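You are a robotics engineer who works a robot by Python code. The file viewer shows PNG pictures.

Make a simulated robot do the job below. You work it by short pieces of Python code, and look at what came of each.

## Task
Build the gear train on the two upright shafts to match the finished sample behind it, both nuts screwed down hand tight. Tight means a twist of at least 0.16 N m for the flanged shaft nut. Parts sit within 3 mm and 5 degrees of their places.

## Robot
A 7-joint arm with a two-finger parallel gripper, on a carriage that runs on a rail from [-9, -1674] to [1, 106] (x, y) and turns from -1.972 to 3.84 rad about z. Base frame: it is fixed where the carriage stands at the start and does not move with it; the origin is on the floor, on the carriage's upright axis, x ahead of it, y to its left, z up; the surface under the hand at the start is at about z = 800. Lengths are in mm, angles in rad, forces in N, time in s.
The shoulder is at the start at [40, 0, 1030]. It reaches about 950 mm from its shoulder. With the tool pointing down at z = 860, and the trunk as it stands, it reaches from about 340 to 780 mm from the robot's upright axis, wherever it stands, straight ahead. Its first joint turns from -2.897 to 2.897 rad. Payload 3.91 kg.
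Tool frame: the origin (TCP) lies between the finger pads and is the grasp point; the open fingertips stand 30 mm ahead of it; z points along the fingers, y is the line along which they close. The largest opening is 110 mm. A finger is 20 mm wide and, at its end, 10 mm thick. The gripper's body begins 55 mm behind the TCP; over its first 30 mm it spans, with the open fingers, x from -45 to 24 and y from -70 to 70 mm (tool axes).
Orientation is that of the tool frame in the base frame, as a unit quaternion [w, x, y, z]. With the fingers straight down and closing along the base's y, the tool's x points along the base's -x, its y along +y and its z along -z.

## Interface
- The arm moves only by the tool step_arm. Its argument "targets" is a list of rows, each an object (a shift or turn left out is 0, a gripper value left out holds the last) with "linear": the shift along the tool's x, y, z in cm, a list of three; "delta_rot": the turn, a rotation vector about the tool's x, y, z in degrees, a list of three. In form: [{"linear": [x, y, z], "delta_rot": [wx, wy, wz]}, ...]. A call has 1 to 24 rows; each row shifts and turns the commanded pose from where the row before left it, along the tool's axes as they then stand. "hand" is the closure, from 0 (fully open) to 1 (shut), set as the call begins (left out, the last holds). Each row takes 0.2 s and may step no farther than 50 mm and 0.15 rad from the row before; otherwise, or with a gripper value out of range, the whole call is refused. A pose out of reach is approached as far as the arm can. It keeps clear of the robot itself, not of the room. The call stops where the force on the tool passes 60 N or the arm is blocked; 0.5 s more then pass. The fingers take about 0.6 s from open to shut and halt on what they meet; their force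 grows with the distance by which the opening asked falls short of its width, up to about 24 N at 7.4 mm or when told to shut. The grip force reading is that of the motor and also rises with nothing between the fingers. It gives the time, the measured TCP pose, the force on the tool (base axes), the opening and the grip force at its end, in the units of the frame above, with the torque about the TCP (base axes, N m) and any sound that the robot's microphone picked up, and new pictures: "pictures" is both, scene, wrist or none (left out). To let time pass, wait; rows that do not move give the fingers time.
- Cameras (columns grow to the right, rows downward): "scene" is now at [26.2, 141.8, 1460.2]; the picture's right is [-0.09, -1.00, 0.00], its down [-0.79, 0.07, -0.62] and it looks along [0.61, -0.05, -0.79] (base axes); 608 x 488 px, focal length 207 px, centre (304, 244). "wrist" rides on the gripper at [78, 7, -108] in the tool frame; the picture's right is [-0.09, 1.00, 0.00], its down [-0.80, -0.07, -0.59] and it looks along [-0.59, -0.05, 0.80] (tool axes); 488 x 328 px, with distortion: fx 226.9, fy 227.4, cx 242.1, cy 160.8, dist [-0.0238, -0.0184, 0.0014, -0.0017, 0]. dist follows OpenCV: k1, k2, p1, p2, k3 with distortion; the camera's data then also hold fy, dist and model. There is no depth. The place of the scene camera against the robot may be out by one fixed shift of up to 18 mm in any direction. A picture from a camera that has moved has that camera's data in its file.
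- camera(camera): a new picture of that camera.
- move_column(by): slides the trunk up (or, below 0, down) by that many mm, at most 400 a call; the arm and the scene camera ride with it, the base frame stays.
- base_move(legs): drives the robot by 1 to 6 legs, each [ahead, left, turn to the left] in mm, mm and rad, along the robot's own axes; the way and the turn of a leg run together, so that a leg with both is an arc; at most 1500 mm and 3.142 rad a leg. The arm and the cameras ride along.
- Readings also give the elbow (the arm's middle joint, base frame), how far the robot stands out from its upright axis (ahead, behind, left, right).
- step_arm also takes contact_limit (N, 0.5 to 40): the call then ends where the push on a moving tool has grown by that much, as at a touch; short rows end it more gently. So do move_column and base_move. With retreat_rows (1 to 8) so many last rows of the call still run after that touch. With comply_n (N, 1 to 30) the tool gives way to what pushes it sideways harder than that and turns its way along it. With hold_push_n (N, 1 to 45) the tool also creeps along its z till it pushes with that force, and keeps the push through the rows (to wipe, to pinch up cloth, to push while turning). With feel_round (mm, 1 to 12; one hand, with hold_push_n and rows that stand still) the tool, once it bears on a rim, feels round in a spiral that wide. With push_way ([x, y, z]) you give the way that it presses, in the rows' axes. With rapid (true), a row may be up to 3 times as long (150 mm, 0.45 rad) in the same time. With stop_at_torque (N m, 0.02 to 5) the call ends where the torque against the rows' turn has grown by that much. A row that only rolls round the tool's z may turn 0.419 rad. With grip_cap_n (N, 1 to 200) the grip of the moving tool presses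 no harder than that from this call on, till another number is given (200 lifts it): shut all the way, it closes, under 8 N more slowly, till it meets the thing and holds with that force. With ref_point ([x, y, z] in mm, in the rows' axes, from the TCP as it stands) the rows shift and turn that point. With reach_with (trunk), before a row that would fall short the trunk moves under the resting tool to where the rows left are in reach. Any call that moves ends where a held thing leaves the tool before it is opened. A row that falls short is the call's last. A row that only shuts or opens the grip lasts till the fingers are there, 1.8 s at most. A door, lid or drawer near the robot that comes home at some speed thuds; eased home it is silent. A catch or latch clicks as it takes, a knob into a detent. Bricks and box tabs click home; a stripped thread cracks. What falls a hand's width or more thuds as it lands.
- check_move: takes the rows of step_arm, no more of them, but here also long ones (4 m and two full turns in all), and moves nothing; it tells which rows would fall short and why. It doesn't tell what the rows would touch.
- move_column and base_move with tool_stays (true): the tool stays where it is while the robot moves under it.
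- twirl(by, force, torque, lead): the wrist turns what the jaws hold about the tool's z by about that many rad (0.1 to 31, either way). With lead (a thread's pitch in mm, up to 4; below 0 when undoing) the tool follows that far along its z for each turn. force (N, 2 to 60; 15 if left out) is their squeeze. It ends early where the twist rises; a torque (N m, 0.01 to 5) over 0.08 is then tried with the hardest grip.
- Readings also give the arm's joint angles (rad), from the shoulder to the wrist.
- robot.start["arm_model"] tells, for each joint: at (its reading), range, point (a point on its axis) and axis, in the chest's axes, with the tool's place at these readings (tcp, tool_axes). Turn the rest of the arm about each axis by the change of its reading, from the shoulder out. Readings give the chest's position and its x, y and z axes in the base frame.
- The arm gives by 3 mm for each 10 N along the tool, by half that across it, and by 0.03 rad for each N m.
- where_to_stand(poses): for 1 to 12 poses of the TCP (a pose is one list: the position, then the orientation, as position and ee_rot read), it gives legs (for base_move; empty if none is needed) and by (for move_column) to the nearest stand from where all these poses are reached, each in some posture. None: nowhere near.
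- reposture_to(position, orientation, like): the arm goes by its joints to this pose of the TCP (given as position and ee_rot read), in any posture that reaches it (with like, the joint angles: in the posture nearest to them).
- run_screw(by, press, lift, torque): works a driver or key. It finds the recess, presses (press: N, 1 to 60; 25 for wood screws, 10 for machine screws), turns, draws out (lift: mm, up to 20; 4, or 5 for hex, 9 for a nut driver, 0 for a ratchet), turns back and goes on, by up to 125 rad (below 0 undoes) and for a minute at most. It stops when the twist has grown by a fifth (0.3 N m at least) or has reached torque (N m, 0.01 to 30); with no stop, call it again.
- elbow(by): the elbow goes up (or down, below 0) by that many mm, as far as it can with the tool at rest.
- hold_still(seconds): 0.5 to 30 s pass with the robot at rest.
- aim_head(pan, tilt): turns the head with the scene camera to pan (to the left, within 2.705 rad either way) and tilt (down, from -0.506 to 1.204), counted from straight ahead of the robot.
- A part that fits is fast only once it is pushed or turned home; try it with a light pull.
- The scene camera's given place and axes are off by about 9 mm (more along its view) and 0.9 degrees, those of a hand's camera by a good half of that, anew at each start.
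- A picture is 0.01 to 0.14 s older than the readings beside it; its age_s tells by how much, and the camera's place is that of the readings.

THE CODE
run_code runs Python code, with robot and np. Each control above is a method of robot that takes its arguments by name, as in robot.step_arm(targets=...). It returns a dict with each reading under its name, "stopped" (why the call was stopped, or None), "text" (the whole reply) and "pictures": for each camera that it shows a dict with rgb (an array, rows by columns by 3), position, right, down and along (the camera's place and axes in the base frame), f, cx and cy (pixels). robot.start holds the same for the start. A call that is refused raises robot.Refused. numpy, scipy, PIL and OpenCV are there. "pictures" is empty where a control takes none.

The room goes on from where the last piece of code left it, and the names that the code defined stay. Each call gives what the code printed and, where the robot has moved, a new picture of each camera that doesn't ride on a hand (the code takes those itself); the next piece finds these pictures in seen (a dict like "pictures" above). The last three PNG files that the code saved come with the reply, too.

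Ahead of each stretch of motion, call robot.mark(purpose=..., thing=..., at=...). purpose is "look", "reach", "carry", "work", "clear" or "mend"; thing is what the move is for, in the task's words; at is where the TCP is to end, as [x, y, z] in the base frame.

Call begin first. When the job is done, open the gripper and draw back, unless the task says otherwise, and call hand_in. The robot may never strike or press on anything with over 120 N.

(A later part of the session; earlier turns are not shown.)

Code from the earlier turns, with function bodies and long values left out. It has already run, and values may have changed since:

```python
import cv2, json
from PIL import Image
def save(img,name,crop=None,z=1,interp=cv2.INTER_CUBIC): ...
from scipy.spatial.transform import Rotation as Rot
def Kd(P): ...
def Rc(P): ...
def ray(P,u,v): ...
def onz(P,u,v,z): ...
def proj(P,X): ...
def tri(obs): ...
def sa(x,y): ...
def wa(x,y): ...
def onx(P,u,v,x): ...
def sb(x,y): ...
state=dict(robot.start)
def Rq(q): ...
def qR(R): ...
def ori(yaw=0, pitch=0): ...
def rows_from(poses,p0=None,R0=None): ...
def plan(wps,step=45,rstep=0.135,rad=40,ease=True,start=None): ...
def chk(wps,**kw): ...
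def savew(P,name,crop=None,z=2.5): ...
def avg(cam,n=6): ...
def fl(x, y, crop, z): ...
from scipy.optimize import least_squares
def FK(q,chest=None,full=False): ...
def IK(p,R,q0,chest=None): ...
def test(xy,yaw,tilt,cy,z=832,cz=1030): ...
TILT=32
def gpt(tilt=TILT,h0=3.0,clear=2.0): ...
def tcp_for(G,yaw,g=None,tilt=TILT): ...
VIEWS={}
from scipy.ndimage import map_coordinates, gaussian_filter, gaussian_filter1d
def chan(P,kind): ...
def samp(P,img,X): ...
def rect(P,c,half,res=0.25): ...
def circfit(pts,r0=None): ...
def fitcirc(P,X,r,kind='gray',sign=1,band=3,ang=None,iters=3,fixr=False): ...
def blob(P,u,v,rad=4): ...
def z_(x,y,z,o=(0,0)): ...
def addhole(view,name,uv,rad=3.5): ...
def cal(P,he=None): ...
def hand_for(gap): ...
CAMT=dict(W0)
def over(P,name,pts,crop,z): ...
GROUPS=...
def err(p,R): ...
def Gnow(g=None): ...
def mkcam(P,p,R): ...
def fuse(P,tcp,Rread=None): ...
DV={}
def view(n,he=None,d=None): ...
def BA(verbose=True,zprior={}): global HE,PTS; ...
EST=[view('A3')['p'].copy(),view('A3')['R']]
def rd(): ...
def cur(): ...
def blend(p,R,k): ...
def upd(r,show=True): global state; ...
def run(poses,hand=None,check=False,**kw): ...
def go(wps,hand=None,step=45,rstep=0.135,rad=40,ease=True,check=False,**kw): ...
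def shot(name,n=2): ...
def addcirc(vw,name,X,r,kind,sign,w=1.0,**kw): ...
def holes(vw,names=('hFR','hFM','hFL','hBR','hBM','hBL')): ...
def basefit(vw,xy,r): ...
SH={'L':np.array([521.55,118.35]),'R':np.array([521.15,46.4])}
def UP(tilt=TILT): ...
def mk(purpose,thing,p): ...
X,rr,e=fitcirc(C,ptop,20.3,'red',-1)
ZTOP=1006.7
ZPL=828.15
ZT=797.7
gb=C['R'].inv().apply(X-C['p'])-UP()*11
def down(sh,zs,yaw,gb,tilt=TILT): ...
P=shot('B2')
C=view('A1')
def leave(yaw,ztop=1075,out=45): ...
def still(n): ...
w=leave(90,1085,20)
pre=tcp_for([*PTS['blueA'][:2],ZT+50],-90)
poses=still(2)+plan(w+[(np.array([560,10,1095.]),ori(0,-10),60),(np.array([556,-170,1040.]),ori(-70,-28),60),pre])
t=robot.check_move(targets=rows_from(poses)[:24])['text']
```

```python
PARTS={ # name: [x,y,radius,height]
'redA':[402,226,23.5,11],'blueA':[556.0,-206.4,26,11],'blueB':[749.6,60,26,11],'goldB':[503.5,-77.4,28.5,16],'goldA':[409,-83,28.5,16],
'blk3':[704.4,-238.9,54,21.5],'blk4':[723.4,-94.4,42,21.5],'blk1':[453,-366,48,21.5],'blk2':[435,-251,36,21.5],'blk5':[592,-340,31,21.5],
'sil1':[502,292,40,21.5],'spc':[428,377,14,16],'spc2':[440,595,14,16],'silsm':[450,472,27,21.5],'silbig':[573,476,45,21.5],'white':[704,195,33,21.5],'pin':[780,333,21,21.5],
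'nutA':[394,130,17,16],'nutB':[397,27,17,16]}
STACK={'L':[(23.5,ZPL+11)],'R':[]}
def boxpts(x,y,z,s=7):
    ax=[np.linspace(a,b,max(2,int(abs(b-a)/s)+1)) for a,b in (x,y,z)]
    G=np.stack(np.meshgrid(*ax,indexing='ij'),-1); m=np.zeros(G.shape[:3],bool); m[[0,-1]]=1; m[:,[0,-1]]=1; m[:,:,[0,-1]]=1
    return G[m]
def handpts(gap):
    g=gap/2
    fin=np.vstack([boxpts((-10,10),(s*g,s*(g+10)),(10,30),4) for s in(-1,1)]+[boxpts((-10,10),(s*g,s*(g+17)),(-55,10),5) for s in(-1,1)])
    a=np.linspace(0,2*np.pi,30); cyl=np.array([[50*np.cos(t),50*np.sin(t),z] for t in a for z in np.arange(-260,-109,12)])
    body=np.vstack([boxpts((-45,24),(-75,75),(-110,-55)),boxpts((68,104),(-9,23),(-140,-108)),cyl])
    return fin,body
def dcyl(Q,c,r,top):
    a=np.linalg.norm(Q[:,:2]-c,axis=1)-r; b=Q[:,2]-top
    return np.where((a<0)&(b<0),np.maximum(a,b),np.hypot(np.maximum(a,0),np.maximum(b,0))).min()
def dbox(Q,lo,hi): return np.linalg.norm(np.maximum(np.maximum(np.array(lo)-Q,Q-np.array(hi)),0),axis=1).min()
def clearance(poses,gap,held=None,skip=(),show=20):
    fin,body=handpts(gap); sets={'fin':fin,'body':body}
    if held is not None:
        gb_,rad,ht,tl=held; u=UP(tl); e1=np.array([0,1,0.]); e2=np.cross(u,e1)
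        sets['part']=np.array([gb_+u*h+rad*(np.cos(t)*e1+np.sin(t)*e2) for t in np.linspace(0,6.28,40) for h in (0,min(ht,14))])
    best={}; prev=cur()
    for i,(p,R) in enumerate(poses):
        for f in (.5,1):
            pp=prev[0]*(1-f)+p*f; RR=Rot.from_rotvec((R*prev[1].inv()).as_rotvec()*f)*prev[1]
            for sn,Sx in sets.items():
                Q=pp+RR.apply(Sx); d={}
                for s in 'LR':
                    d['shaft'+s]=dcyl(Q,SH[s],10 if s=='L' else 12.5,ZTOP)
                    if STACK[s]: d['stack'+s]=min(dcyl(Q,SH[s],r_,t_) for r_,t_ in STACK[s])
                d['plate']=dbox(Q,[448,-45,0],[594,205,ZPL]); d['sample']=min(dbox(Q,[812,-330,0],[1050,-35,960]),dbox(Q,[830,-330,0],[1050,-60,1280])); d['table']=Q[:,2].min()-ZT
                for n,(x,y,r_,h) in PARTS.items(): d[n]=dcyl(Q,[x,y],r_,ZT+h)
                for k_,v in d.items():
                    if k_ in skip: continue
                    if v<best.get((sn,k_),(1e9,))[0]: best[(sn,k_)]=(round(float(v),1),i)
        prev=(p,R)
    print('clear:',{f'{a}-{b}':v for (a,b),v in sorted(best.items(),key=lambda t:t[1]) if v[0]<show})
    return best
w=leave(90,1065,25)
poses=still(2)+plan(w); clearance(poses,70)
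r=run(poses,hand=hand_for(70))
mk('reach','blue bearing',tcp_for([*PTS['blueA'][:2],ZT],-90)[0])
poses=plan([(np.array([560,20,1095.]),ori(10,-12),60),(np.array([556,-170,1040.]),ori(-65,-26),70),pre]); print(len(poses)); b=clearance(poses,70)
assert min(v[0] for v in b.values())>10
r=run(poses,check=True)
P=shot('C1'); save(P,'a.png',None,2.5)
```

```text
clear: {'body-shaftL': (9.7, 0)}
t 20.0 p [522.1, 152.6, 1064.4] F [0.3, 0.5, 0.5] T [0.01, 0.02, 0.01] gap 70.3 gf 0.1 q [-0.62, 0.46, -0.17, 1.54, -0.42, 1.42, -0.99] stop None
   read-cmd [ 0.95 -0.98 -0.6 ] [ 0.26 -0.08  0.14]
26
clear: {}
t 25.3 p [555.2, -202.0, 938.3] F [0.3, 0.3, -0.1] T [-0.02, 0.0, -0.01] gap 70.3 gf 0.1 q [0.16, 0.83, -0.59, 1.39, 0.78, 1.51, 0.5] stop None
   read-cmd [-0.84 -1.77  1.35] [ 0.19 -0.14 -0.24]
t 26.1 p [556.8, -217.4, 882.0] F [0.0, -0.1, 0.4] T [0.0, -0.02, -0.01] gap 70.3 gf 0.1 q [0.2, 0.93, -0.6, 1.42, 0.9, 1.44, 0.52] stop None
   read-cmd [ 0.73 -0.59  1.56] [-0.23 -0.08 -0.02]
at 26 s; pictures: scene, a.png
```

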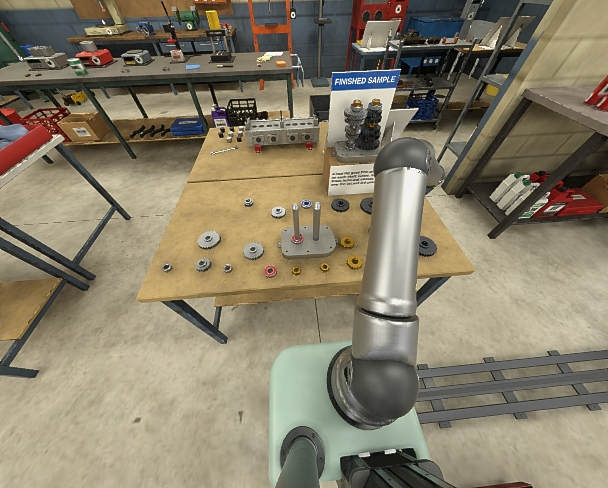

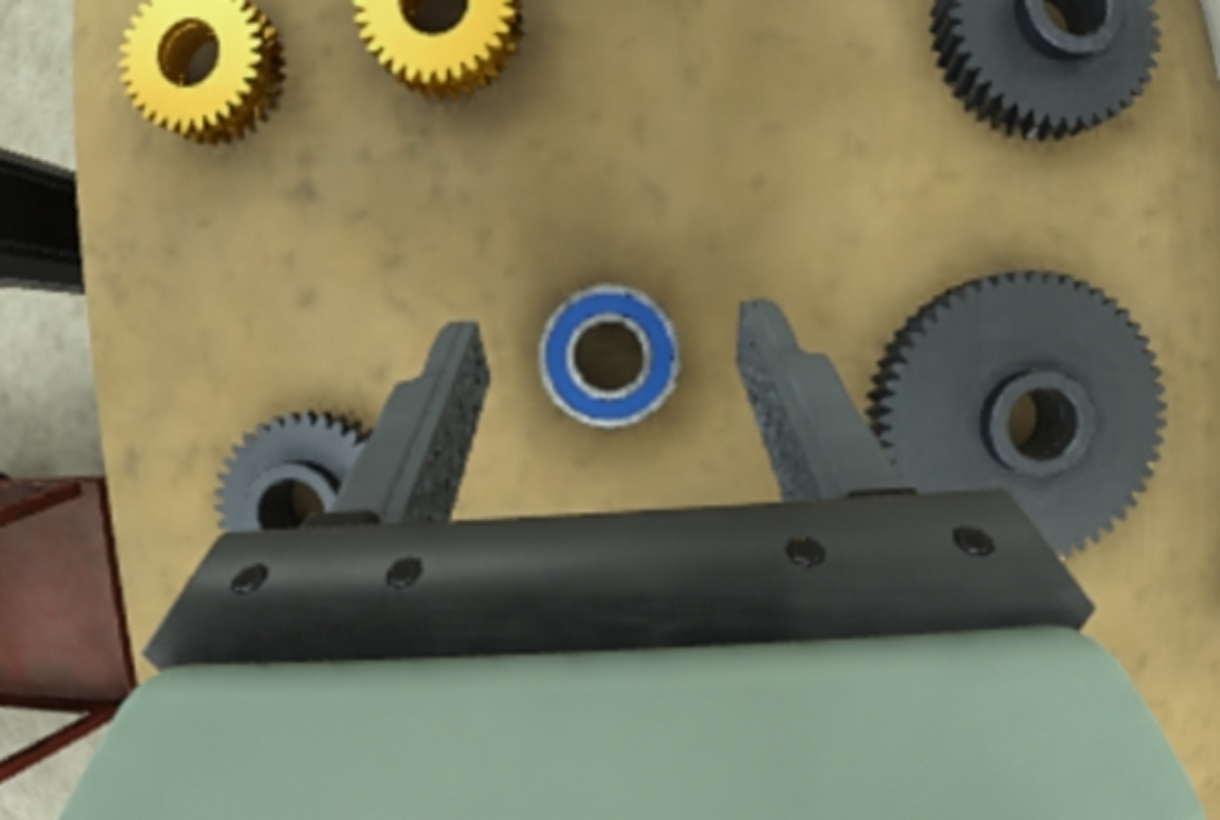

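```python
addcirc('C1','blueA',PTS['blueA'],23.3,'blue',-1,band=3)
addcirc('C1','blk3',PTS['blk3'],12.7,'gray',0,band=2.5)
addcirc('C1','goldA',(*z_(190,52,2.5),813.8),12.7,'R',1,band=2.5); addcirc('W0','goldA',(*wa(623,124),813.8),12.2,'R',1); addcirc('B1','goldA',(*z_(863,32,2.8),813.8),12.2,'R',1)
GROUPS.append(['goldA','goldB'])
BA()
C=view('C1')
def rectshow(C,c,half,name,circles=(),res=0.15):
    img=rect(C,np.array(c,float),half,res).copy(); n=img.shape[0]
    for r_ in circles: cv2.circle(img,(int((n/2-.5)*16),int((n/2-.5)*16)),int(r_/res*16),(255,0,0),1,cv2.LINE_AA,4)
    Image.fromarray(img).save(name)
rectshow(C,[*PTS['blk3'][:2],ZT+14.5],65,'a.png',(53,55))
```

```text
C1 blueA [ 554.49 -206.09  808.73] 22.83 0.1
C1 blk3 [ 703.17 -238.85  819.18] 12.62 0.19
C1 goldA [409.55 -85.28 813.8 ] 12.45 0.11
W0 goldA [410.77 -85.06 813.8 ] 12.27 0.3
B1 goldA [410.31 -85.12 813.8 ] 12.13 0.29
HE [-1.93 -1.94 -0.74  2.05  6.71 -4.77] sd [0.3  0.34 0.98 1.49 1.18 2.16] rms 0.06711175778641007
finger res [[0.2, -0.5], [0.9, 0.3], [-0.3, -0.0], [-0.4, 0.8]]
A1 [-0.14 -0.02  0.12 -0.66 -0.63  0.13]
A2 [ 0.18 -0.31 -0.22  0.3   0.31  0.41]
A3 [-0.01 -0.06  0.46 -0.56 -0.16  0.07]
A4 [-0.33 -0.53  0.31  0.08  0.21 -0.02]
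B1 [ 0.29  1.   -0.73  1.43  0.18  0.33]
C1 [ 0.48 -0.    0.04  0.37  0.38 -0.14]
W0 [-0.48  0.15 -0.06  1.34  1.09  0.23]
blk3 [ 703.49 -239.1   819.63] [('A1', [-0.1, -0.0]), ('W0', [0.1, 0.0]), ('C1', [-0.0, -0.0])]
blk4 [723.   -94.6  819.69] [('A2', [0.1, 0.1]), ('W0', [-0.1, -0.1]), ('A3', [-0.0, 0.0]), ('A4', [0.0, -0.0]), ('B1', [0.0, -0.1])]
blueA [ 555.08 -206.02  809.31] [('A1', [0.1, -0.1]), ('W0', [0.1, -0.0]), ('C1', [0.1, 0.0])]
blueB [749.47  59.65 809.3 ] [('A1', [0.0, -0.0]), ('W0', [-0.1, 0.1]), ('B1', [0.0, 0.1])]
goldA [410.17 -84.59 814.14] [('C1', [-0.0, -0.0]), ('W0', [-0.0, -0.1]), ('B1', [-0.1, -0.0])]
goldB [503.1  -77.12 814.18] [('A1', [-0.1, 0.1]), ('W0', [0.0, 0.0]), ('B1', [0.1, -0.0])]
hBL [573.46 161.36 828.62] [('A1', [-0.0, -0.0]), ('A2', [-0.0, 0.1]), ('B1', [0.1, -0.0])]
hBM [580.84  81.63 828.56] [('A1', [0.1, 0.0]), ('A2', [0.0, -0.0]), ('A3', [-0.0, -0.0]), ('A4', [0.0, 0.0]), ('B1', [-0.1, -0.0])]
hBR [570.43  -5.87 828.55] [('A1', [0.0, 0.2]), ('W0', [-0.1, 0.1]), ('A2', [-0.0, -0.0]), ('A3', [0.0, -0.0]), ('A4', [-0.0, -0.0]), ('B1', [0.0, 0.1])]
hFM [461.15  82.65 828.64] [('W0', [-0.0, -0.1]), ('B1', [-0.1, 0.0])]
hFR [470.7   -5.37 828.63] [('A1', [-0.0, 0.0]), ('W0', [-0.0, -0.0]), ('B1', [0.0, 0.0])]
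redB [644.87  10.86 809.28] [('A1', [0.1, 0.0]), ('W0', [0.0, 0.0]), ('A2', [-0.1, -0.0]), ('A3', [-0.0, 0.0])]
sil1 [501.62 291.68 819.67] [('A1', [-0.0, -0.0]), ('W0', [0.0, 0.0])]
topL [ 521.12  118.1  1007.15] [('A1', [0.0, 0.0]), ('W0', [-0.0, -0.0])]
topR [ 520.69   46.25 1007.15] [('A1', [-0.0, -0.0]), ('B1', [-0.0, 0.0])]
at 26 s; pictures: a.png
```

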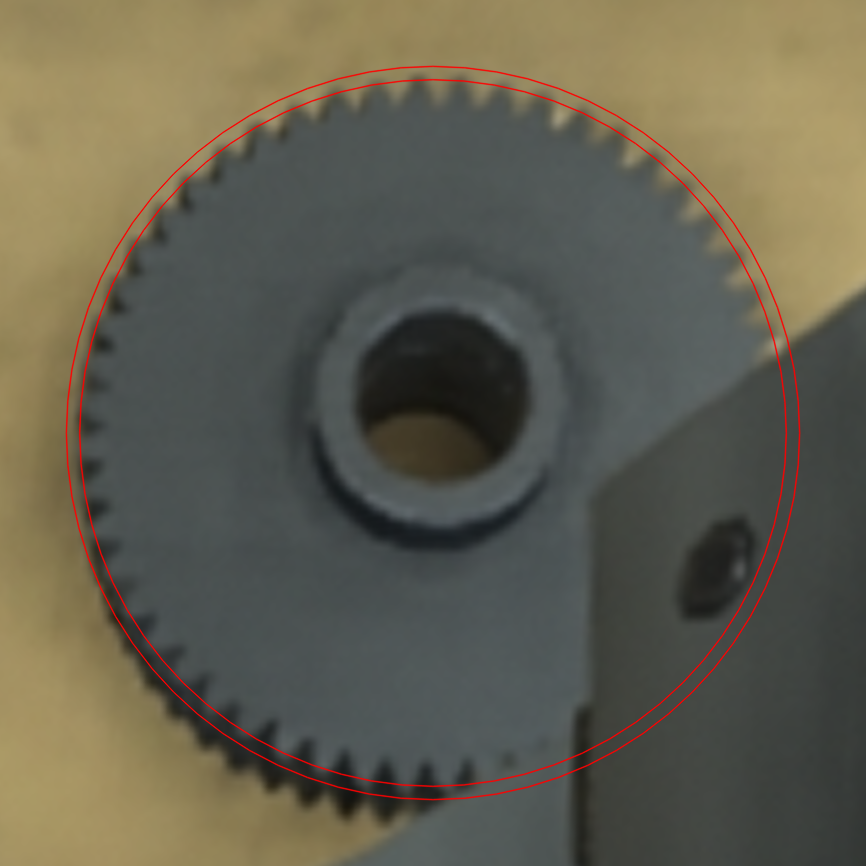

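```python
SH['L']=np.array([521.2,118.1]); SH['R']=np.array([520.75,46.2]); ZTOP=1007.15; ZPL=828.6; ZT=797.3; ZG=798.3
def sync(vw): C=view(vw); EST[0],EST[1]=C['p'].copy(),C['R']; return C
def estview(vw):
    # pose of the picture: blend of dead reckoning and the readings
    P=VIEWS[vw]; blend(P['p'],P['R'],0.4); VIEWS[vw]=mkcam(P,*cur()); return view(vw)
def hdir(yaw): return np.array([np.cos(np.radians(yaw)),np.sin(np.radians(yaw)),0])
sync('C1')
r=go([tcp_for([*PTS['blueA'][:2],ZG],-90)],step=20)
shot('C2'); C=estview('C2'); X,rr,e=fitcirc(C,PTS['blueA'],22.8,'blue',-1); G=C['p']+C['R'].apply(gpt()); print(X,rr,e,'G',G)
d=np.r_[(X-G)[:2],0]; assert np.linalg.norm(d)<4
p,R=cur(); r=run([(p+d,R)]*3,hand=1.0)
shot('C3'); C=estview('C3'); X,rr,e=fitcirc(C,PTS['blueA'],22.8,'blue',-1); gt=C['R'].inv().apply(X-C['p']); print(X,rr,e,'in tool',gt)
gb=gt-UP()*12; del PARTS['blueA']
assert 48<r['finger_gap']<54
mk('carry','blue bearing to the foot of the right shaft',tcp_for([*SH['R'],ZPL+35],-90,gb)[0])
poses=plan([(*tcp_for([550,-190,900],-90,gb),60),(*tcp_for([525,-40,1040],-90,gb),50),tcp_for([*SH['R'],ZTOP+12],-90,gb)]); b=clearance(poses,52,(gb,26,12,TILT),skip=('table',))
assert min(v[0] for v in b.values())>6
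r=run(poses,check=True)
P=shot('C4'); save(P,'a.png',None,2.5)
```

```text
t 27.2 p [554.6, -215.4, 831.4] F [1.0, -0.2, 2.6] T [-0.01, 0.09, 0.02] gap 70.2 gf 0.1 q [0.22, 1.0, -0.56, 1.43, 0.93, 1.38, 0.47] stop None
   read-cmd [-0.48  1.04  0.36] [ 0.28 -0.12  0.13]
[ 555.36 -205.55  809.31] 22.836341634149942 0.09763633859379794 G [ 554.82 -205.42  798.62]
t 28.2 p [555.3, -216.4, 830.5] F [0.0, -2.2, 2.8] T [0.05, 0.05, 0.05] gap 51.0 gf 24.6 q [0.22, 1.0, -0.56, 1.42, 0.93, 1.38, 0.47] stop None
  >> ['mean force: [0.5, -1.14, 3.42]']
   read-cmd [-0.03 -0.33 -0.82] [ 0.17  0.08 -0.07]
[ 554.92 -205.7   809.31] 22.802119737683633 0.07875985999129398 in tool [-2.35 -0.14 24.19]
clear: {'part-shaftR': (15.1, 9)}
t 30.7 p [520.9, 36.5, 1050.3] F [0.1, -0.3, -1.3] T [0.0, -0.03, -0.03] gap 51.0 gf 24.1 q [-0.35, 0.38, -0.62, 1.79, 0.79, 1.31, 0.99] stop None
   read-cmd [ 0.01  1.12 -2.61] [ 0.02 -0.18  0.03]
at 31 s; pictures: scene, a.png
```

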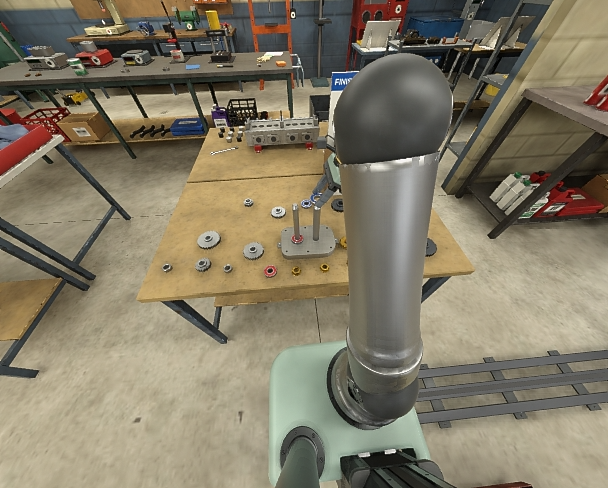

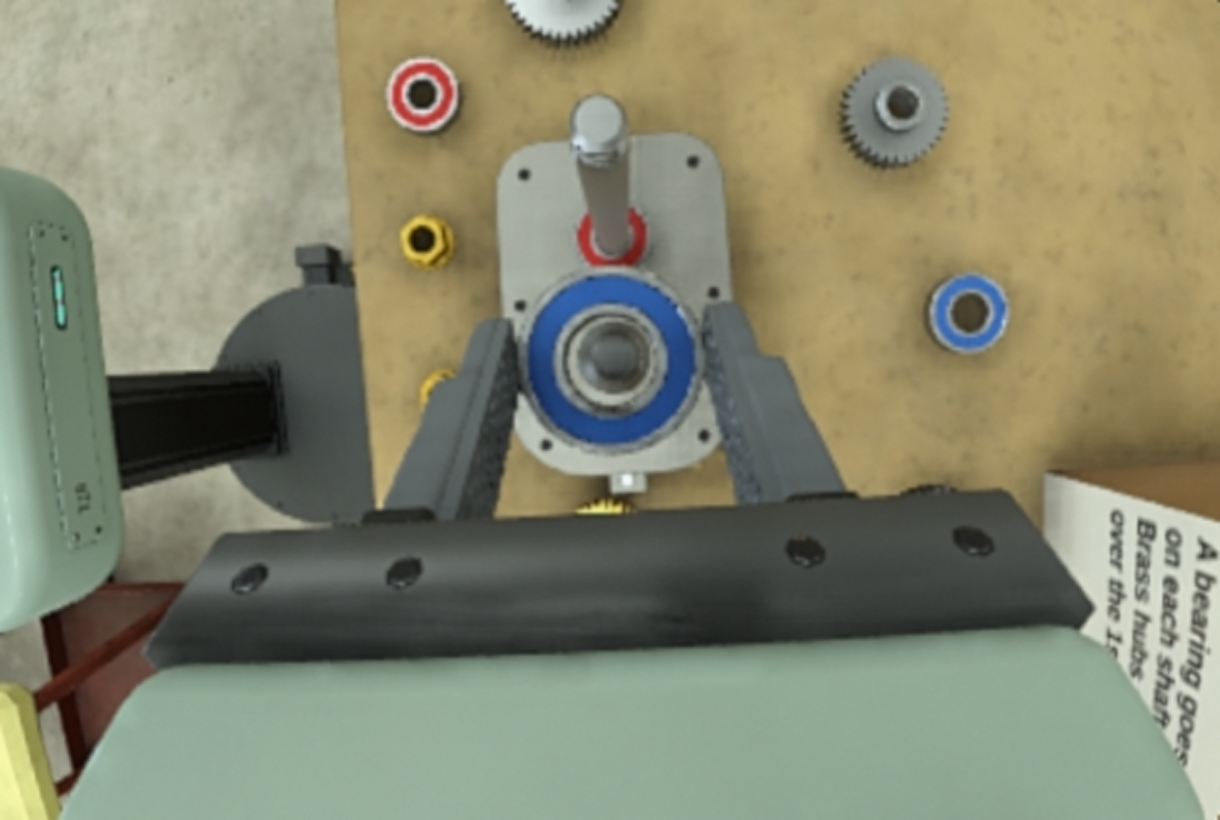

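```python
ZG=800.0
holes('C4',('hFR','hBR','hBM','hBL','hFM')); addhole('C4','hFL',z_(524,174,2.5),3.5)
addcirc('C4','blueB',PTS['blueB'],23.3,'blue',-1,band=2); addcirc('C4','topL',PTS['topL'],7.1,'gray',0,band=1.5,w=.5)
addcirc('C4','redA',[402,226,809.3],20.3,'red',-1); addcirc('W0','redA',[402,226,809.3],20.3,'red',-1)
BA(False); print(DV['C4'],{k:PTS[k] for k in ('topL','topR','hBR','hFL','blueB','redA')})
C=view('C4'); ptop=C['p']+C['R'].apply(gt)
X,rr,e=fitcirc(C,ptop,22.8,'blue',-1); print('part',X,rr,e,'pred',ptop)
print('tip',fitcirc(C,[*SH['R'],ZTOP],7.1,'gray',0,band=1.5),fitcirc(C,[*SH['R'],ZTOP-22],12.3,'gray',1,band=1.5))
for z in (838,840,842): print('red on shaft',fitcirc(C,[*SH['L'],z],20.3,'red',-1,band=2,ang=np.r_[-35:25:3,150:215:3]))
save(VIEWS['C4'],'a.png',(200,30,290,190),7)
```

```text
C4 hFR [-0.54 -1.02]
C4 hBR [-0.58 -1.1 ]
C4 hBM [-0.29 -1.39]
C4 hBL [-0.59 -1.37]
C4 hFM [-0.48 -1.08]
C4 blueB [749.53  62.05 809.3 ] 23.18 0.14
C4 topL [ 520.92  119.41 1007.15] 6.93 0.1
C4 redA [403.54 227.59 809.3 ] 19.96 0.1
W0 redA [404.56 226.56 809.3 ] 20.25 0.18
HE [-1.84 -1.89 -1.42  1.15  6.74 -4.63] sd [0.26 0.29 1.   1.12 0.94 1.97] rms 0.07933263143926159
finger res [[0.2, -0.6], [1.0, 0.1], [-0.7, -0.1], [-0.8, 0.5]]
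[ 0.19 -0.84 -0.07 -1.17 -0.24 -1.25] {'topL': array([ 521.12,  118.27, 1008.  ]), 'topR': array([ 520.59,   46.49, 1007.9 ]), 'hBR': array([570.34,  -5.64, 828.78]), 'hFL': array([469.54, 162.79, 828.86]), 'blueB': array([749.79,  60.12, 809.74]), 'redA': array([404.24, 226.33, 809.76])}
part [ 520.55   45.72 1027.91] 22.865457862971112 0.09908388688058345 pred [ 520.45   45.88 1027.91]
tip (array([ 520.9 ,   46.33, 1007.15]), np.float64(6.930660430261456), np.float64(0.19298546319833054)) (array([520.41,  46.37, 985.15]), np.float64(12.688952396291265), np.float64(0.0957067968633254))
red on shaft (array([521.05, 119.09, 838.  ]), np.float64(20.330089370106183), np.float64(0.09967416640010462))
red on shaft (array([521.06, 118.72, 840.  ]), np.float64(20.221885048077358), np.float64(0.09008363114087992))
red on shaft (array([521.1 , 118.26, 842.  ]), np.float64(20.09505565132321), np.float64(0.09994676712918071))
at 31 s; pictures: a.png
```

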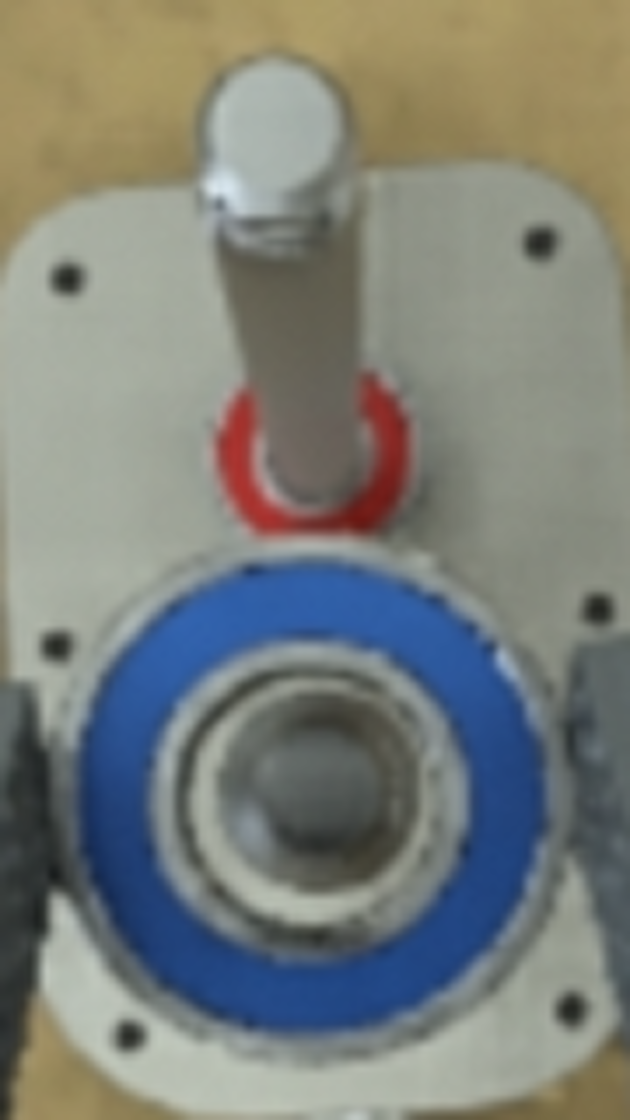

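```python
SH['L']=np.array([521.15,118.3]); SH['R']=np.array([520.6,46.4]); ZTOP=1007.8; ZPL=828.8; ZT=797.8
sync('C4'); gb=C['R'].inv().apply(X-C['p'])-UP()*12
def camh(gb): return float((cal(CAMT)['position']-gb)@UP())
print('camera over part bottom',camh(gb))
def thread(sh,gb,yaw,zend,tilt=TILT,lim=8):
    z0=(cur()[0]+cur()[1].apply(gb))[2]
    zs=[z0-3]+list(np.arange(z0-8,max(ZTOP-30,zend),-5))+[max(ZTOP-30,zend)]
    r=run(down(sh,zs,yaw,gb,tilt),contact_limit=lim)
    if r['stopped'] or np.linalg.norm(r['wrist_force'][:2])>10: print('HALT'); return False
    if zend<ZTOP-31:
        D=ZTOP-30-zend; n=int(np.ceil(D/14+1.3)); wts=np.ones(n); wts[0]=.65; wts[-1]=.35
        if n>3: wts[-2]=.7
        r=run(down(sh,ZTOP-30-np.cumsum(wts)/wts.sum()*D,yaw,gb,tilt))
    return not r['stopped']
ok=thread('R',gb,-90,ZTOP-camh(gb)+17)
P=shot('C5'); save(P,'a.png',None,1.5)
C=view('A1'); 
for vw,n,xy in (('W0','blk1',wa(299,214)),('W0','blk2',wa(421,178)),('A1','blk5',z_(238,40,2.8))):
    X,rr=addcirc(vw,n,(*xy,820),12.3,'B',1); PARTS[n][:2]=X[:2]
```

```text
camera over part bottom 167.97863836724787
t 32.6 p [519.5, 36.9, 1013.2] F [0.3, 0.3, -1.4] T [0.02, -0.02, 0.01] gap 51.0 gf 24.4 q [-0.33, 0.43, -0.6, 1.83, 0.83, 1.25, 0.93] stop None
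   read-cmd [-1.15  1.17  1.64] [0.02 0.33 0.01]
t 34.9 p [518.9, 36.7, 892.7] F [2.1, -0.8, -1.7] T [-0.03, -0.04, -0.01] gap 51.0 gf 24.0 q [-0.26, 0.63, -0.52, 1.92, 1.01, 1.08, 0.68] stop None
   read-cmd [-1.75  0.97  2.12] [ 0.   -0.16 -0.04]
W0 blk1 [ 457.41 -367.82  820.  ] 12.17 0.2
W0 blk2 [ 436.57 -254.71  820.  ] 12.36 0.3
A1 blk5 [ 584.69 -340.04  820.  ] 12.46 0.1
at 35 s; pictures: scene, a.png
```

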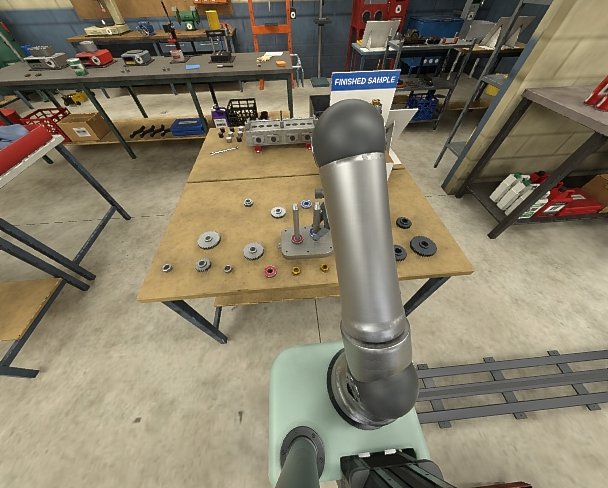

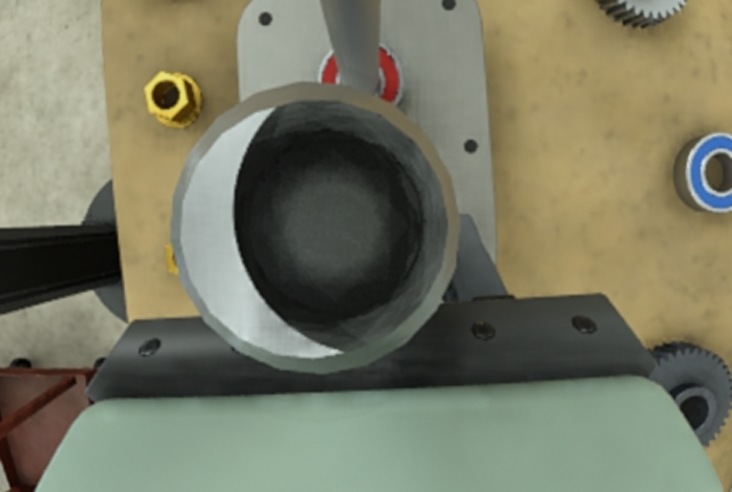

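```python
STACK['R']=[(26,ZPL+12)]
def release(yaw,gap,thing,ztop=1050,out=40):
    w=leave(yaw,ztop,out); mk('clear',thing,w[1][0])
    poses=still(2)+plan(w); clearance(poses,gap,show=8)
    return run(poses,hand=hand_for(gap))
def approach(name,thing,yaw,gap,via=(),h=45,dz=0,tilt=TILT,g=None,minc=8):
    x,y=PARTS[name][:2]; pre=tcp_for([x,y,ZG+dz+h],yaw,g,tilt)
    mk('reach',thing,tcp_for([x,y,ZG+dz],yaw,g,tilt)[0])
    poses=plan(list(via)+[pre]); b=clearance(poses,max(gap,state['finger_gap'])); print(len(poses),'rows')
    assert min(v[0] for v in b.values())>minc
    return run(poses,hand=hand_for(gap),check=True)
r=release(-90,66,'blue bearing on the right shaft',ztop=965,out=75)
```

```text
clear: {'body-shaftR': (6.9, 0)}
t 36.8 p [518.8, -37.7, 966.9] F [0.0, -0.7, -0.3] T [0.03, 0.0, -0.03] gap 66.1 gf 0.1 q [-0.16, 0.55, -0.6, 1.82, 0.86, 1.26, 0.73] stop None
   read-cmd [-1.32  1.28  1.9 ] [ 0.   -0.11 -0.03]
at 37 s; pictures: scene
```

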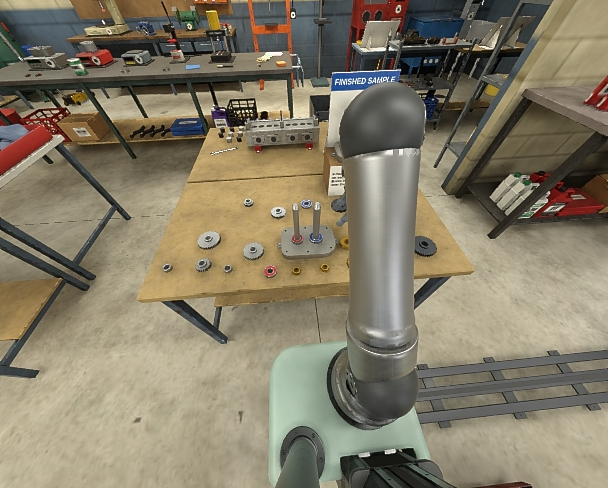

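```python
PARTS['blk3'][:2]=PTS['blk3'][:2]
r=approach('blk3','largest black gear',-120,56,via=[(np.array([600,-160,960.]),ori(-105,-32),60)],dz=14,h=35)
P=shot('D1'); save(P,'a.png',None,2.5)
C=estview('D1'); print(fitcirc(C,[*PARTS['blk3'][:2],820],12.7,'gray',0,band=2.5))
```

```text
clear: {}
8 rows
t 38.9 p [699.5, -248.2, 880.4] F [-0.4, 0.3, 0.4] T [-0.02, -0.01, 0.0] gap 56.0 gf 0.0 q [0.28, 1.15, -0.58, 0.92, 1.11, 1.38, 1.18] stop None
   read-cmd [ 1.03 -0.09 -1.34] [-0.21  0.28 -0.22]
(array([ 703.96, -238.53,  820.  ]), np.float64(12.389322019836015), np.float64(0.28879408798063366))
at 39 s; pictures: scene, a.png
```

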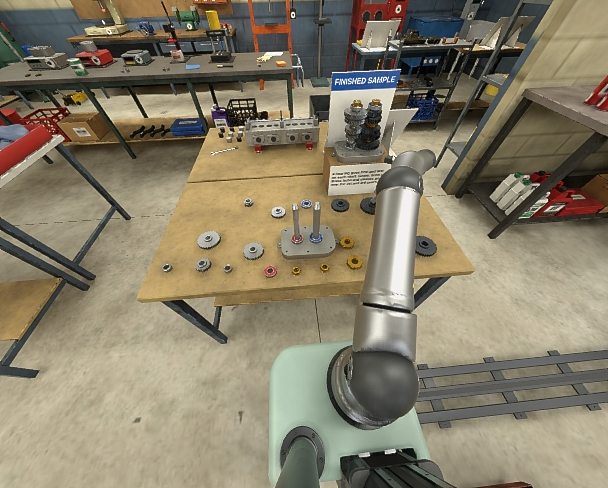

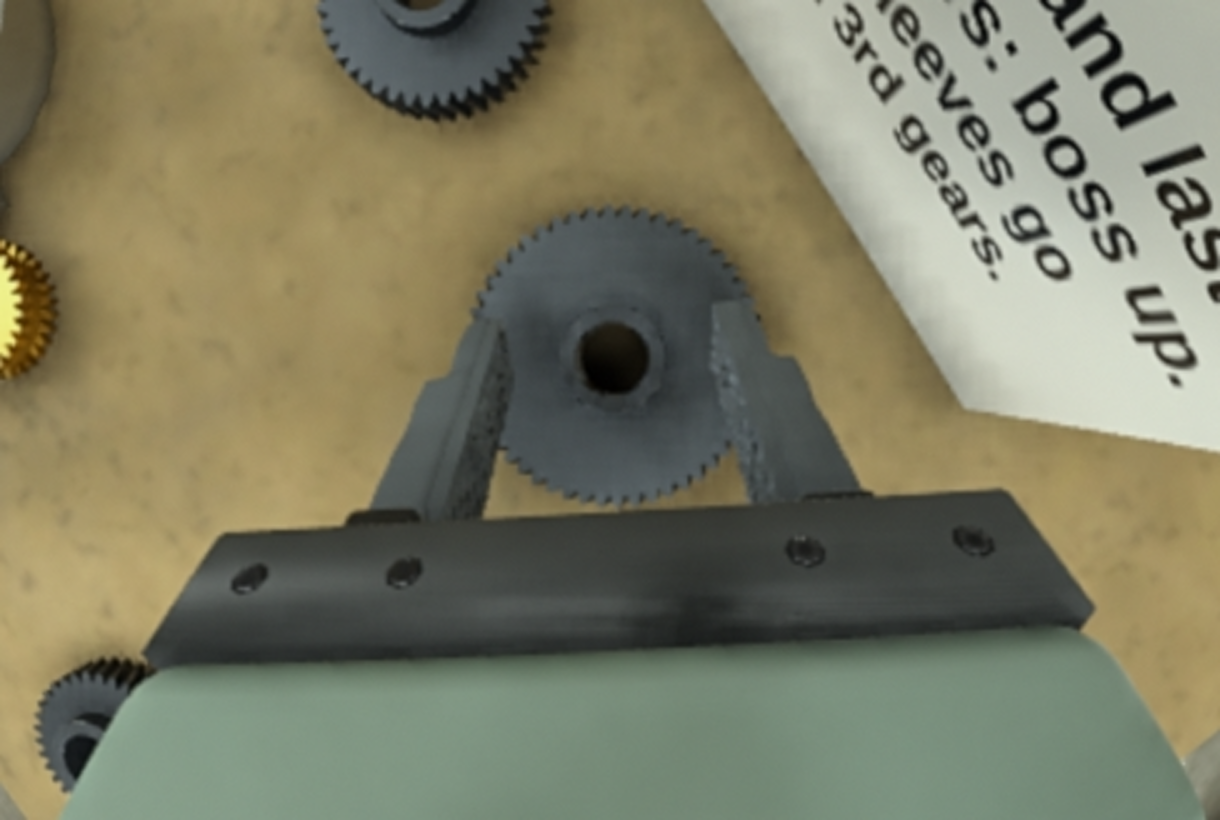

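```python
X,rr,e=fitcirc(C,[703.9,-238.6,820],12.8,'B',1,band=2); print(X,rr,e)
g2=gpt(h0=2.0)
def pick(name,X,yaw,dz,meas,gapr,g=None,tilt=TILT,tag='P'):
    g=gpt(tilt) if g is None else g
    r=go([tcp_for([X[0],X[1],ZG+dz],yaw,g,tilt)],step=18)
    shot(tag+'a'); C=estview(tag+'a'); X,rr,e=meas(C,X); G=C['p']+C['R'].apply(g); print('part',X,round(rr,2),round(e,2),'G',G)
    d=np.r_[(X-G)[:2],0]; assert np.linalg.norm(d)<4 and r['wrist_force'][2]<10
    if r['wrist_force'][2]>1.5: d[2]=0.3*r['wrist_force'][2]+0.3
    if np.linalg.norm(d)<0.8: d*=0
    p,R=cur(); r=run([(p+d,R)]*2,hand=1.0)
    shot(tag+'b'); C=estview(tag+'b'); X,rr,e=meas(C,X); gt=C['R'].inv().apply(X-C['p']); print('gripped',X,round(rr,2),round(e,2),'in tool',gt)
    assert gapr[0]<r['finger_gap']<gapr[1] and r['grasp_force']>15
    del PARTS[name]
    return gt
measBlk=lambda C,X: fitcirc(C,X,12.8,'B',1,band=2.5)
gt=pick('blk3',X,-120,14.3,measBlk,(32,40),g2,tag='D2')
gb=gt-UP()*22
save(VIEWS['D2b'],'a.png',(140,60,350,220),5)
```

```text
[ 703.88 -238.5   820.  ] 12.404507884351528 0.21912397304742282
t 39.9 p [699.6, -245.4, 848.1] F [0.4, 0.7, -0.6] T [-0.02, 0.0, 0.0] gap 56.0 gf 0.0 q [0.26, 1.19, -0.58, 0.94, 1.15, 1.34, 1.14] stop None
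   read-cmd [0.43 1.25 1.06] [-0.22  0.4   0.01]
part [ 703.83 -238.72  820.  ] 12.74 0.2 G [ 703.89 -238.26  814.44]
t 40.6 p [699.8, -245.2, 848.4] F [0.4, -0.6, -0.5] T [0.03, 0.05, 0.01] gap 36.8 gf 23.9 q [0.27, 1.2, -0.58, 0.93, 1.14, 1.35, 1.14] stop None
  >> ['mean force: [0.39, 0.12, 0.43]']
   read-cmd [0.51 1.13 1.18] [ 0.36 -0.03  0.44]
gripped [ 703.14 -238.24  820.  ] 12.65 0.19 in tool [-7.32 -0.49 27.89]
at 41 s; pictures: scene, a.png
```

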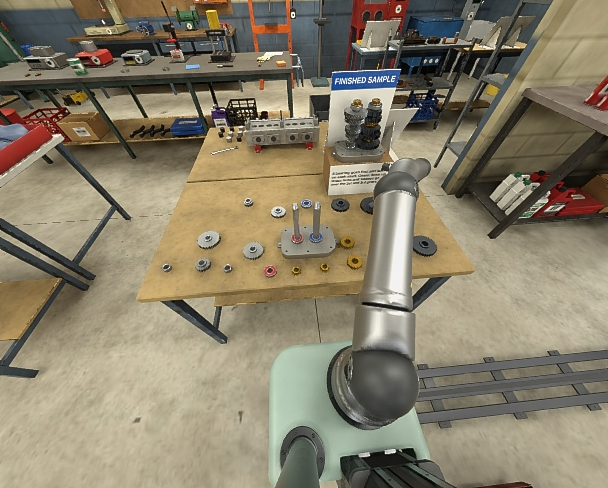

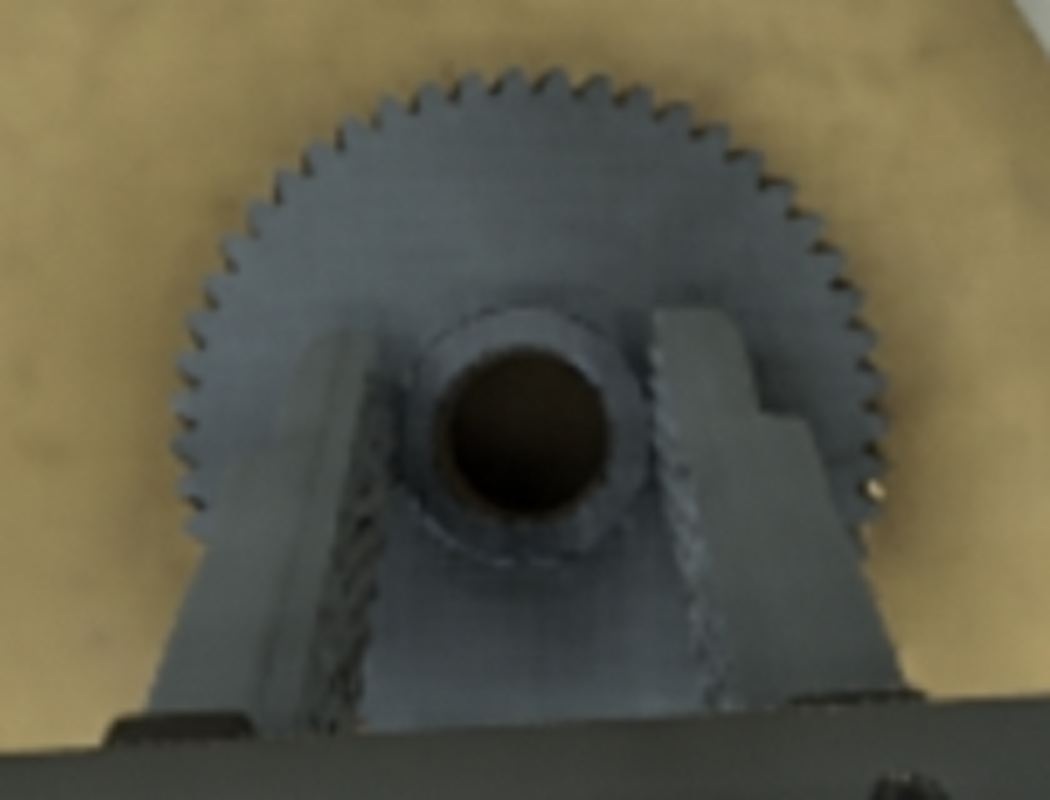

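```python
mk('carry','largest black gear onto the right shaft',tcp_for([*SH['R'],ZPL+14],-90,gb)[0])
p,R=cur(); r=run([(p+[0,0,5],R),(p+[0,0,13],R),(p+[0,0,22],R)])
shot('D3'); C=estview('D3'); X,rr,e=measBlk(C,C['p']+C['R'].apply(gt)); print(rr,e,C['R'].inv().apply(X-C['p']))
save(VIEWS['D3'],'a.png',(140,60,350,220),5)
```

```text
t 41.6 p [700.7, -245.3, 868.3] F [0.2, 0.4, -8.4] T [-0.08, 0.05, 0.01] gap 36.8 gf 24.1 q [0.27, 1.17, -0.58, 0.93, 1.13, 1.37, 1.16] stop None
   read-cmd [ 1.31  0.65 -1.23] [0.05 0.17 0.24]
11.690355316565492 0.19957157354016797 [-6.6   0.49 28.33]
at 42 s; pictures: scene, a.png
```

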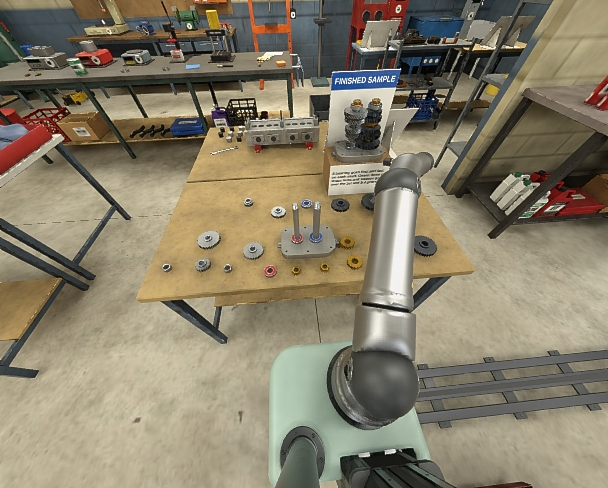

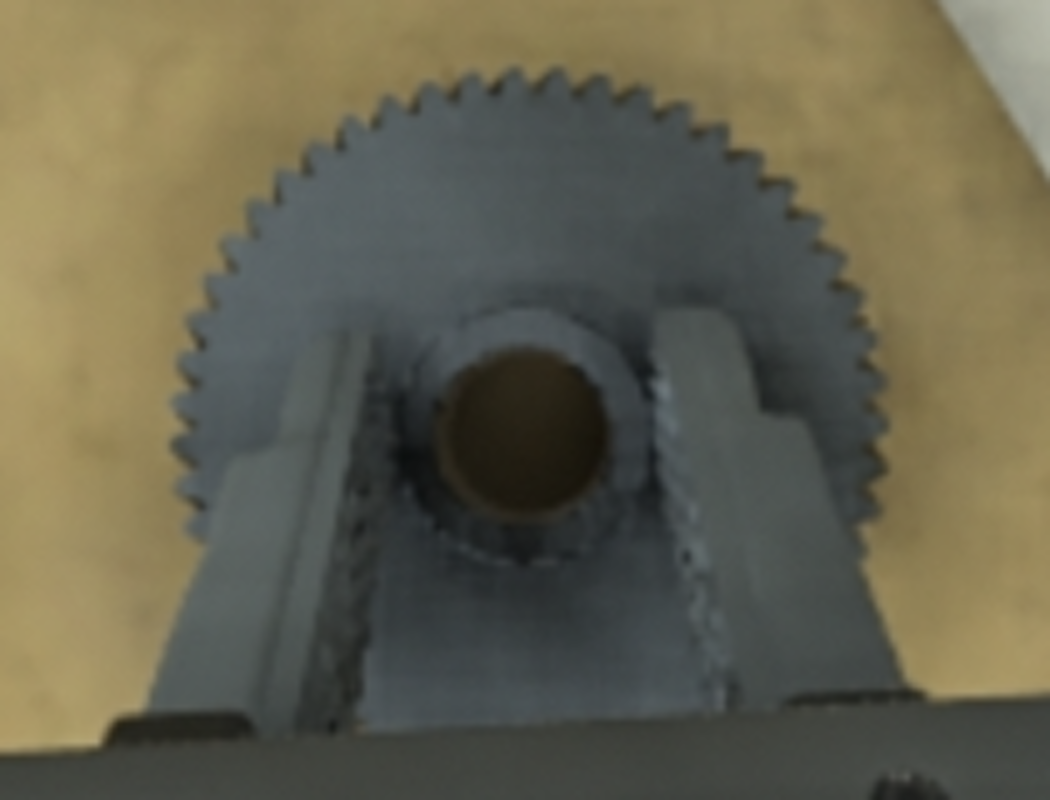

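```python
def rimfit(C,X,r,kind='gold',sign=1,ang=None,band=4.5,fixr=False):
    img=chan(C,kind); X=np.array(X,float); th=np.radians(np.arange(0,360,.75) if ang is None else ang)
    for it in range(3):
        rs=np.arange(r-band,r+band,0.15)
        Q=np.stack(np.broadcast_arrays(X[0]+np.cos(th)[:,None]*rs,X[1]+np.sin(th)[:,None]*rs,X[2]),-1)
        g=gaussian_filter1d(samp(C,img,Q),3,axis=1,order=1,mode='nearest')*sign
        j=g.argmax(1); pts=Q[np.arange(len(th)),j,:2]; st=g.max(1); ok=(st>0.3*np.median(st))&(j>0)&(j<len(rs)-1); pts=pts[ok]
        s=least_squares(lambda p: np.linalg.norm(pts-p[:2],axis=1)-p[2],[X[0],X[1],r],loss='soft_l1',f_scale=2.0); X[:2]=s.x[:2]; r=s.x[2]
    return X,r,np.median(np.abs(s.fun))
C=view('D2b'); Xr,rr,e=rimfit(C,[703.5,-238.4,812],51.5,ang=np.arange(60-105,60+105,.5)); print(Xr,rr,e,C['R'].inv().apply(Xr+[0,0,8]-C['p']))
gt=C['R'].inv().apply(Xr+[0,0,8]-C['p']); gt[1]=-0.1; gb=gt-UP()*22
def carry(sh,gb,yaw,via,rad,gap,tilt=TILT,step=45,minc=6,ht=14,hover=12,skip=()):
    poses=plan([(*tcp_for(v[:3],v[3],gb,tilt),v[4] if len(v)>4 else 60) for v in via]+[tcp_for([*SH[sh],ZTOP+hover],yaw,gb,tilt)],step=step)
    b=clearance(poses,gap,(gb,rad,ht,tilt),skip=('table',)+tuple(skip)); print(len(poses),'rows')
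    assert min(v[0] for v in b.values())>minc
    return run(poses,check=True)
r=carry('R',gb,-90,[(690,-220,900,-116),(560,-60,1036,-96,45)],54,37,step=36)
P=shot('D4'); save(P,'a.png',None,2.5)
```

```text
[ 703.46 -238.65  812.  ] 52.9577746249889 0.7505631148119143 [-7.48 -0.01 27.78]
clear: {'part-shaftL': (14.5, 13), 'part-shaftR': (18.4, 11)}
14 rows
t 44.8 p [521.2, 38.6, 1067.4] F [0.4, -0.1, -8.1] T [-0.07, 0.02, -0.02] gap 36.8 gf 24.1 q [-0.36, 0.36, -0.62, 1.76, 0.77, 1.34, 1.03] stop None
   read-cmd [ 0.5   0.58 -1.93] [ 0.02 -0.13 -0.12]
at 45 s; pictures: scene, a.png
```

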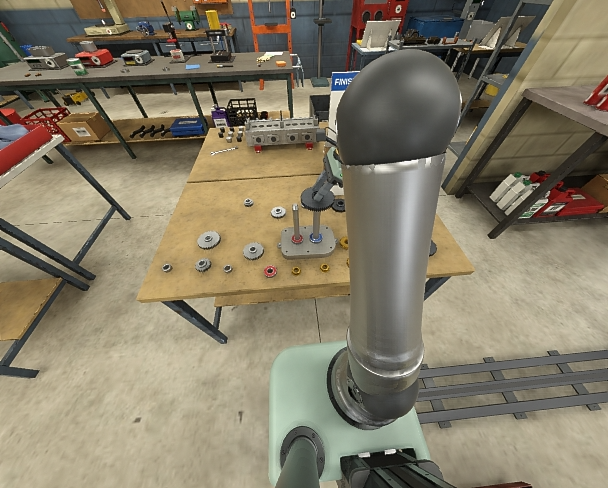

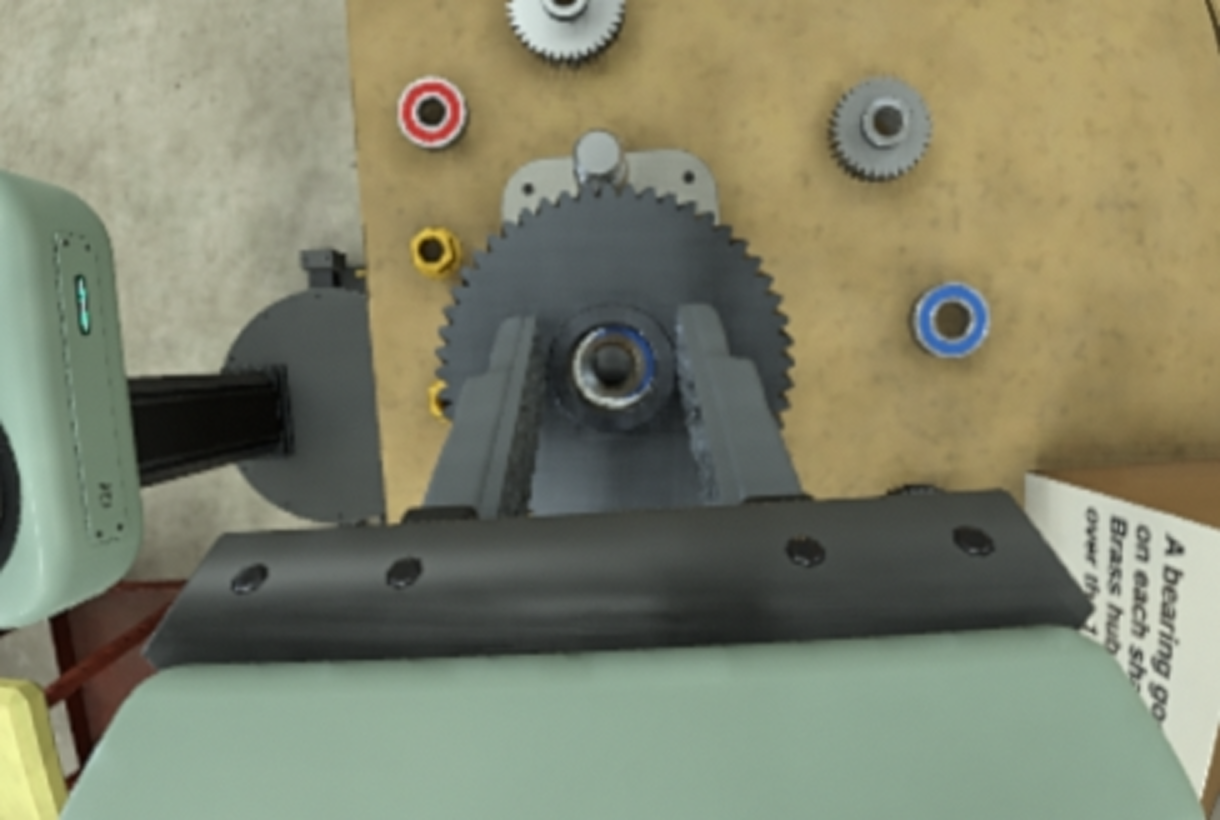

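```python
LM={'redA':(20.2,'red',-1,3),'blueB':(23.2,'blue',-1,3),'topL':(7.0,'gray',0,1.8),'topR':(7.1,'gray',0,1.8),'goldA':(12.3,'R',1,2.5),'blk4':(12.6,'gray',1,2.5)}
def locate(vw,names,verbose=True):
    estview(vw); ob={}
    for it in range(2):
        C=view(vw); ob={}
        for n in names:
            if n.startswith('h'):
                uv=proj(C,PTS[n])[0]; rad=max(3.5,227*3.3/((PTS[n]-C['position'])@C['along'])*1.8)
                ob[n]=(np.array(blob(C,*uv,rad)),1.0)
            else:
                r_,k_,s_,b_=LM[n]; X,rr,e=fitcirc(C,PTS[n],r_,k_,s_,band=b_,fixr=n.startswith('top'))
                ob[n]=(proj(C,X)[0],1.0 if e<0.2 else 0.3)
        Xs=np.array([PTS[n] for n in ob]); uv=np.array([o[0] for o in ob.values()]); w=np.array([o[1] for o in ob.values()])[:,None]
        f=lambda d: np.r_[((proj(view(vw,None,d),Xs)-uv)*w).ravel(),d[:3]/0.9*.15,d[3:]/2.5*.15]
        s=least_squares(f,np.zeros(6),loss='soft_l1',f_scale=.3); DV[vw]=s.x
    if verbose: print('locate',s.x,{n:np.round(v,1).tolist() for n,v in zip(ob,s.fun[:-6].reshape(-1,2))})
    return sync(vw)
C=locate('D4',['hFL','hBL','redA','blueB','topL'])
Pb=C['p']+C['R'].apply(gb); print('bottom',Pb,'off',Pb[:2]-SH['R'],'camh',camh(gb))
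print('tip',fitcirc(C,[*SH['R'],ZTOP],7.1,'gray',0,band=1.5))
print('rim',rimfit(C,Pb+[0,0,14],52.9,'gold',1,ang=np.r_[-10:40:.5,140:165:.5]))
save(VIEWS['D4'],'a.png',(215,115,275,175),12)
```

```text
locate [ 0.57 -0.18 -0.19 -0.38 -1.79 -0.94] {'hFL': [0.0, 0.1], 'hBL': [-0.0, -0.0], 'redA': [0.0, -0.0], 'blueB': [0.0, 0.0], 'topL': [-0.0, -0.0]}
bottom [ 521.64   46.52 1018.74] off [1.04 0.12] camh 183.74595514189565
tip (array([ 521.53,   46.45, 1007.8 ]), np.float64(7.313390890481599), np.float64(0.3645387043067476))
rim (array([ 521.54,   47.13, 1032.74]), np.float64(52.852659152973644), np.float64(0.7443965158241568))
at 45 s; pictures: a.png
```

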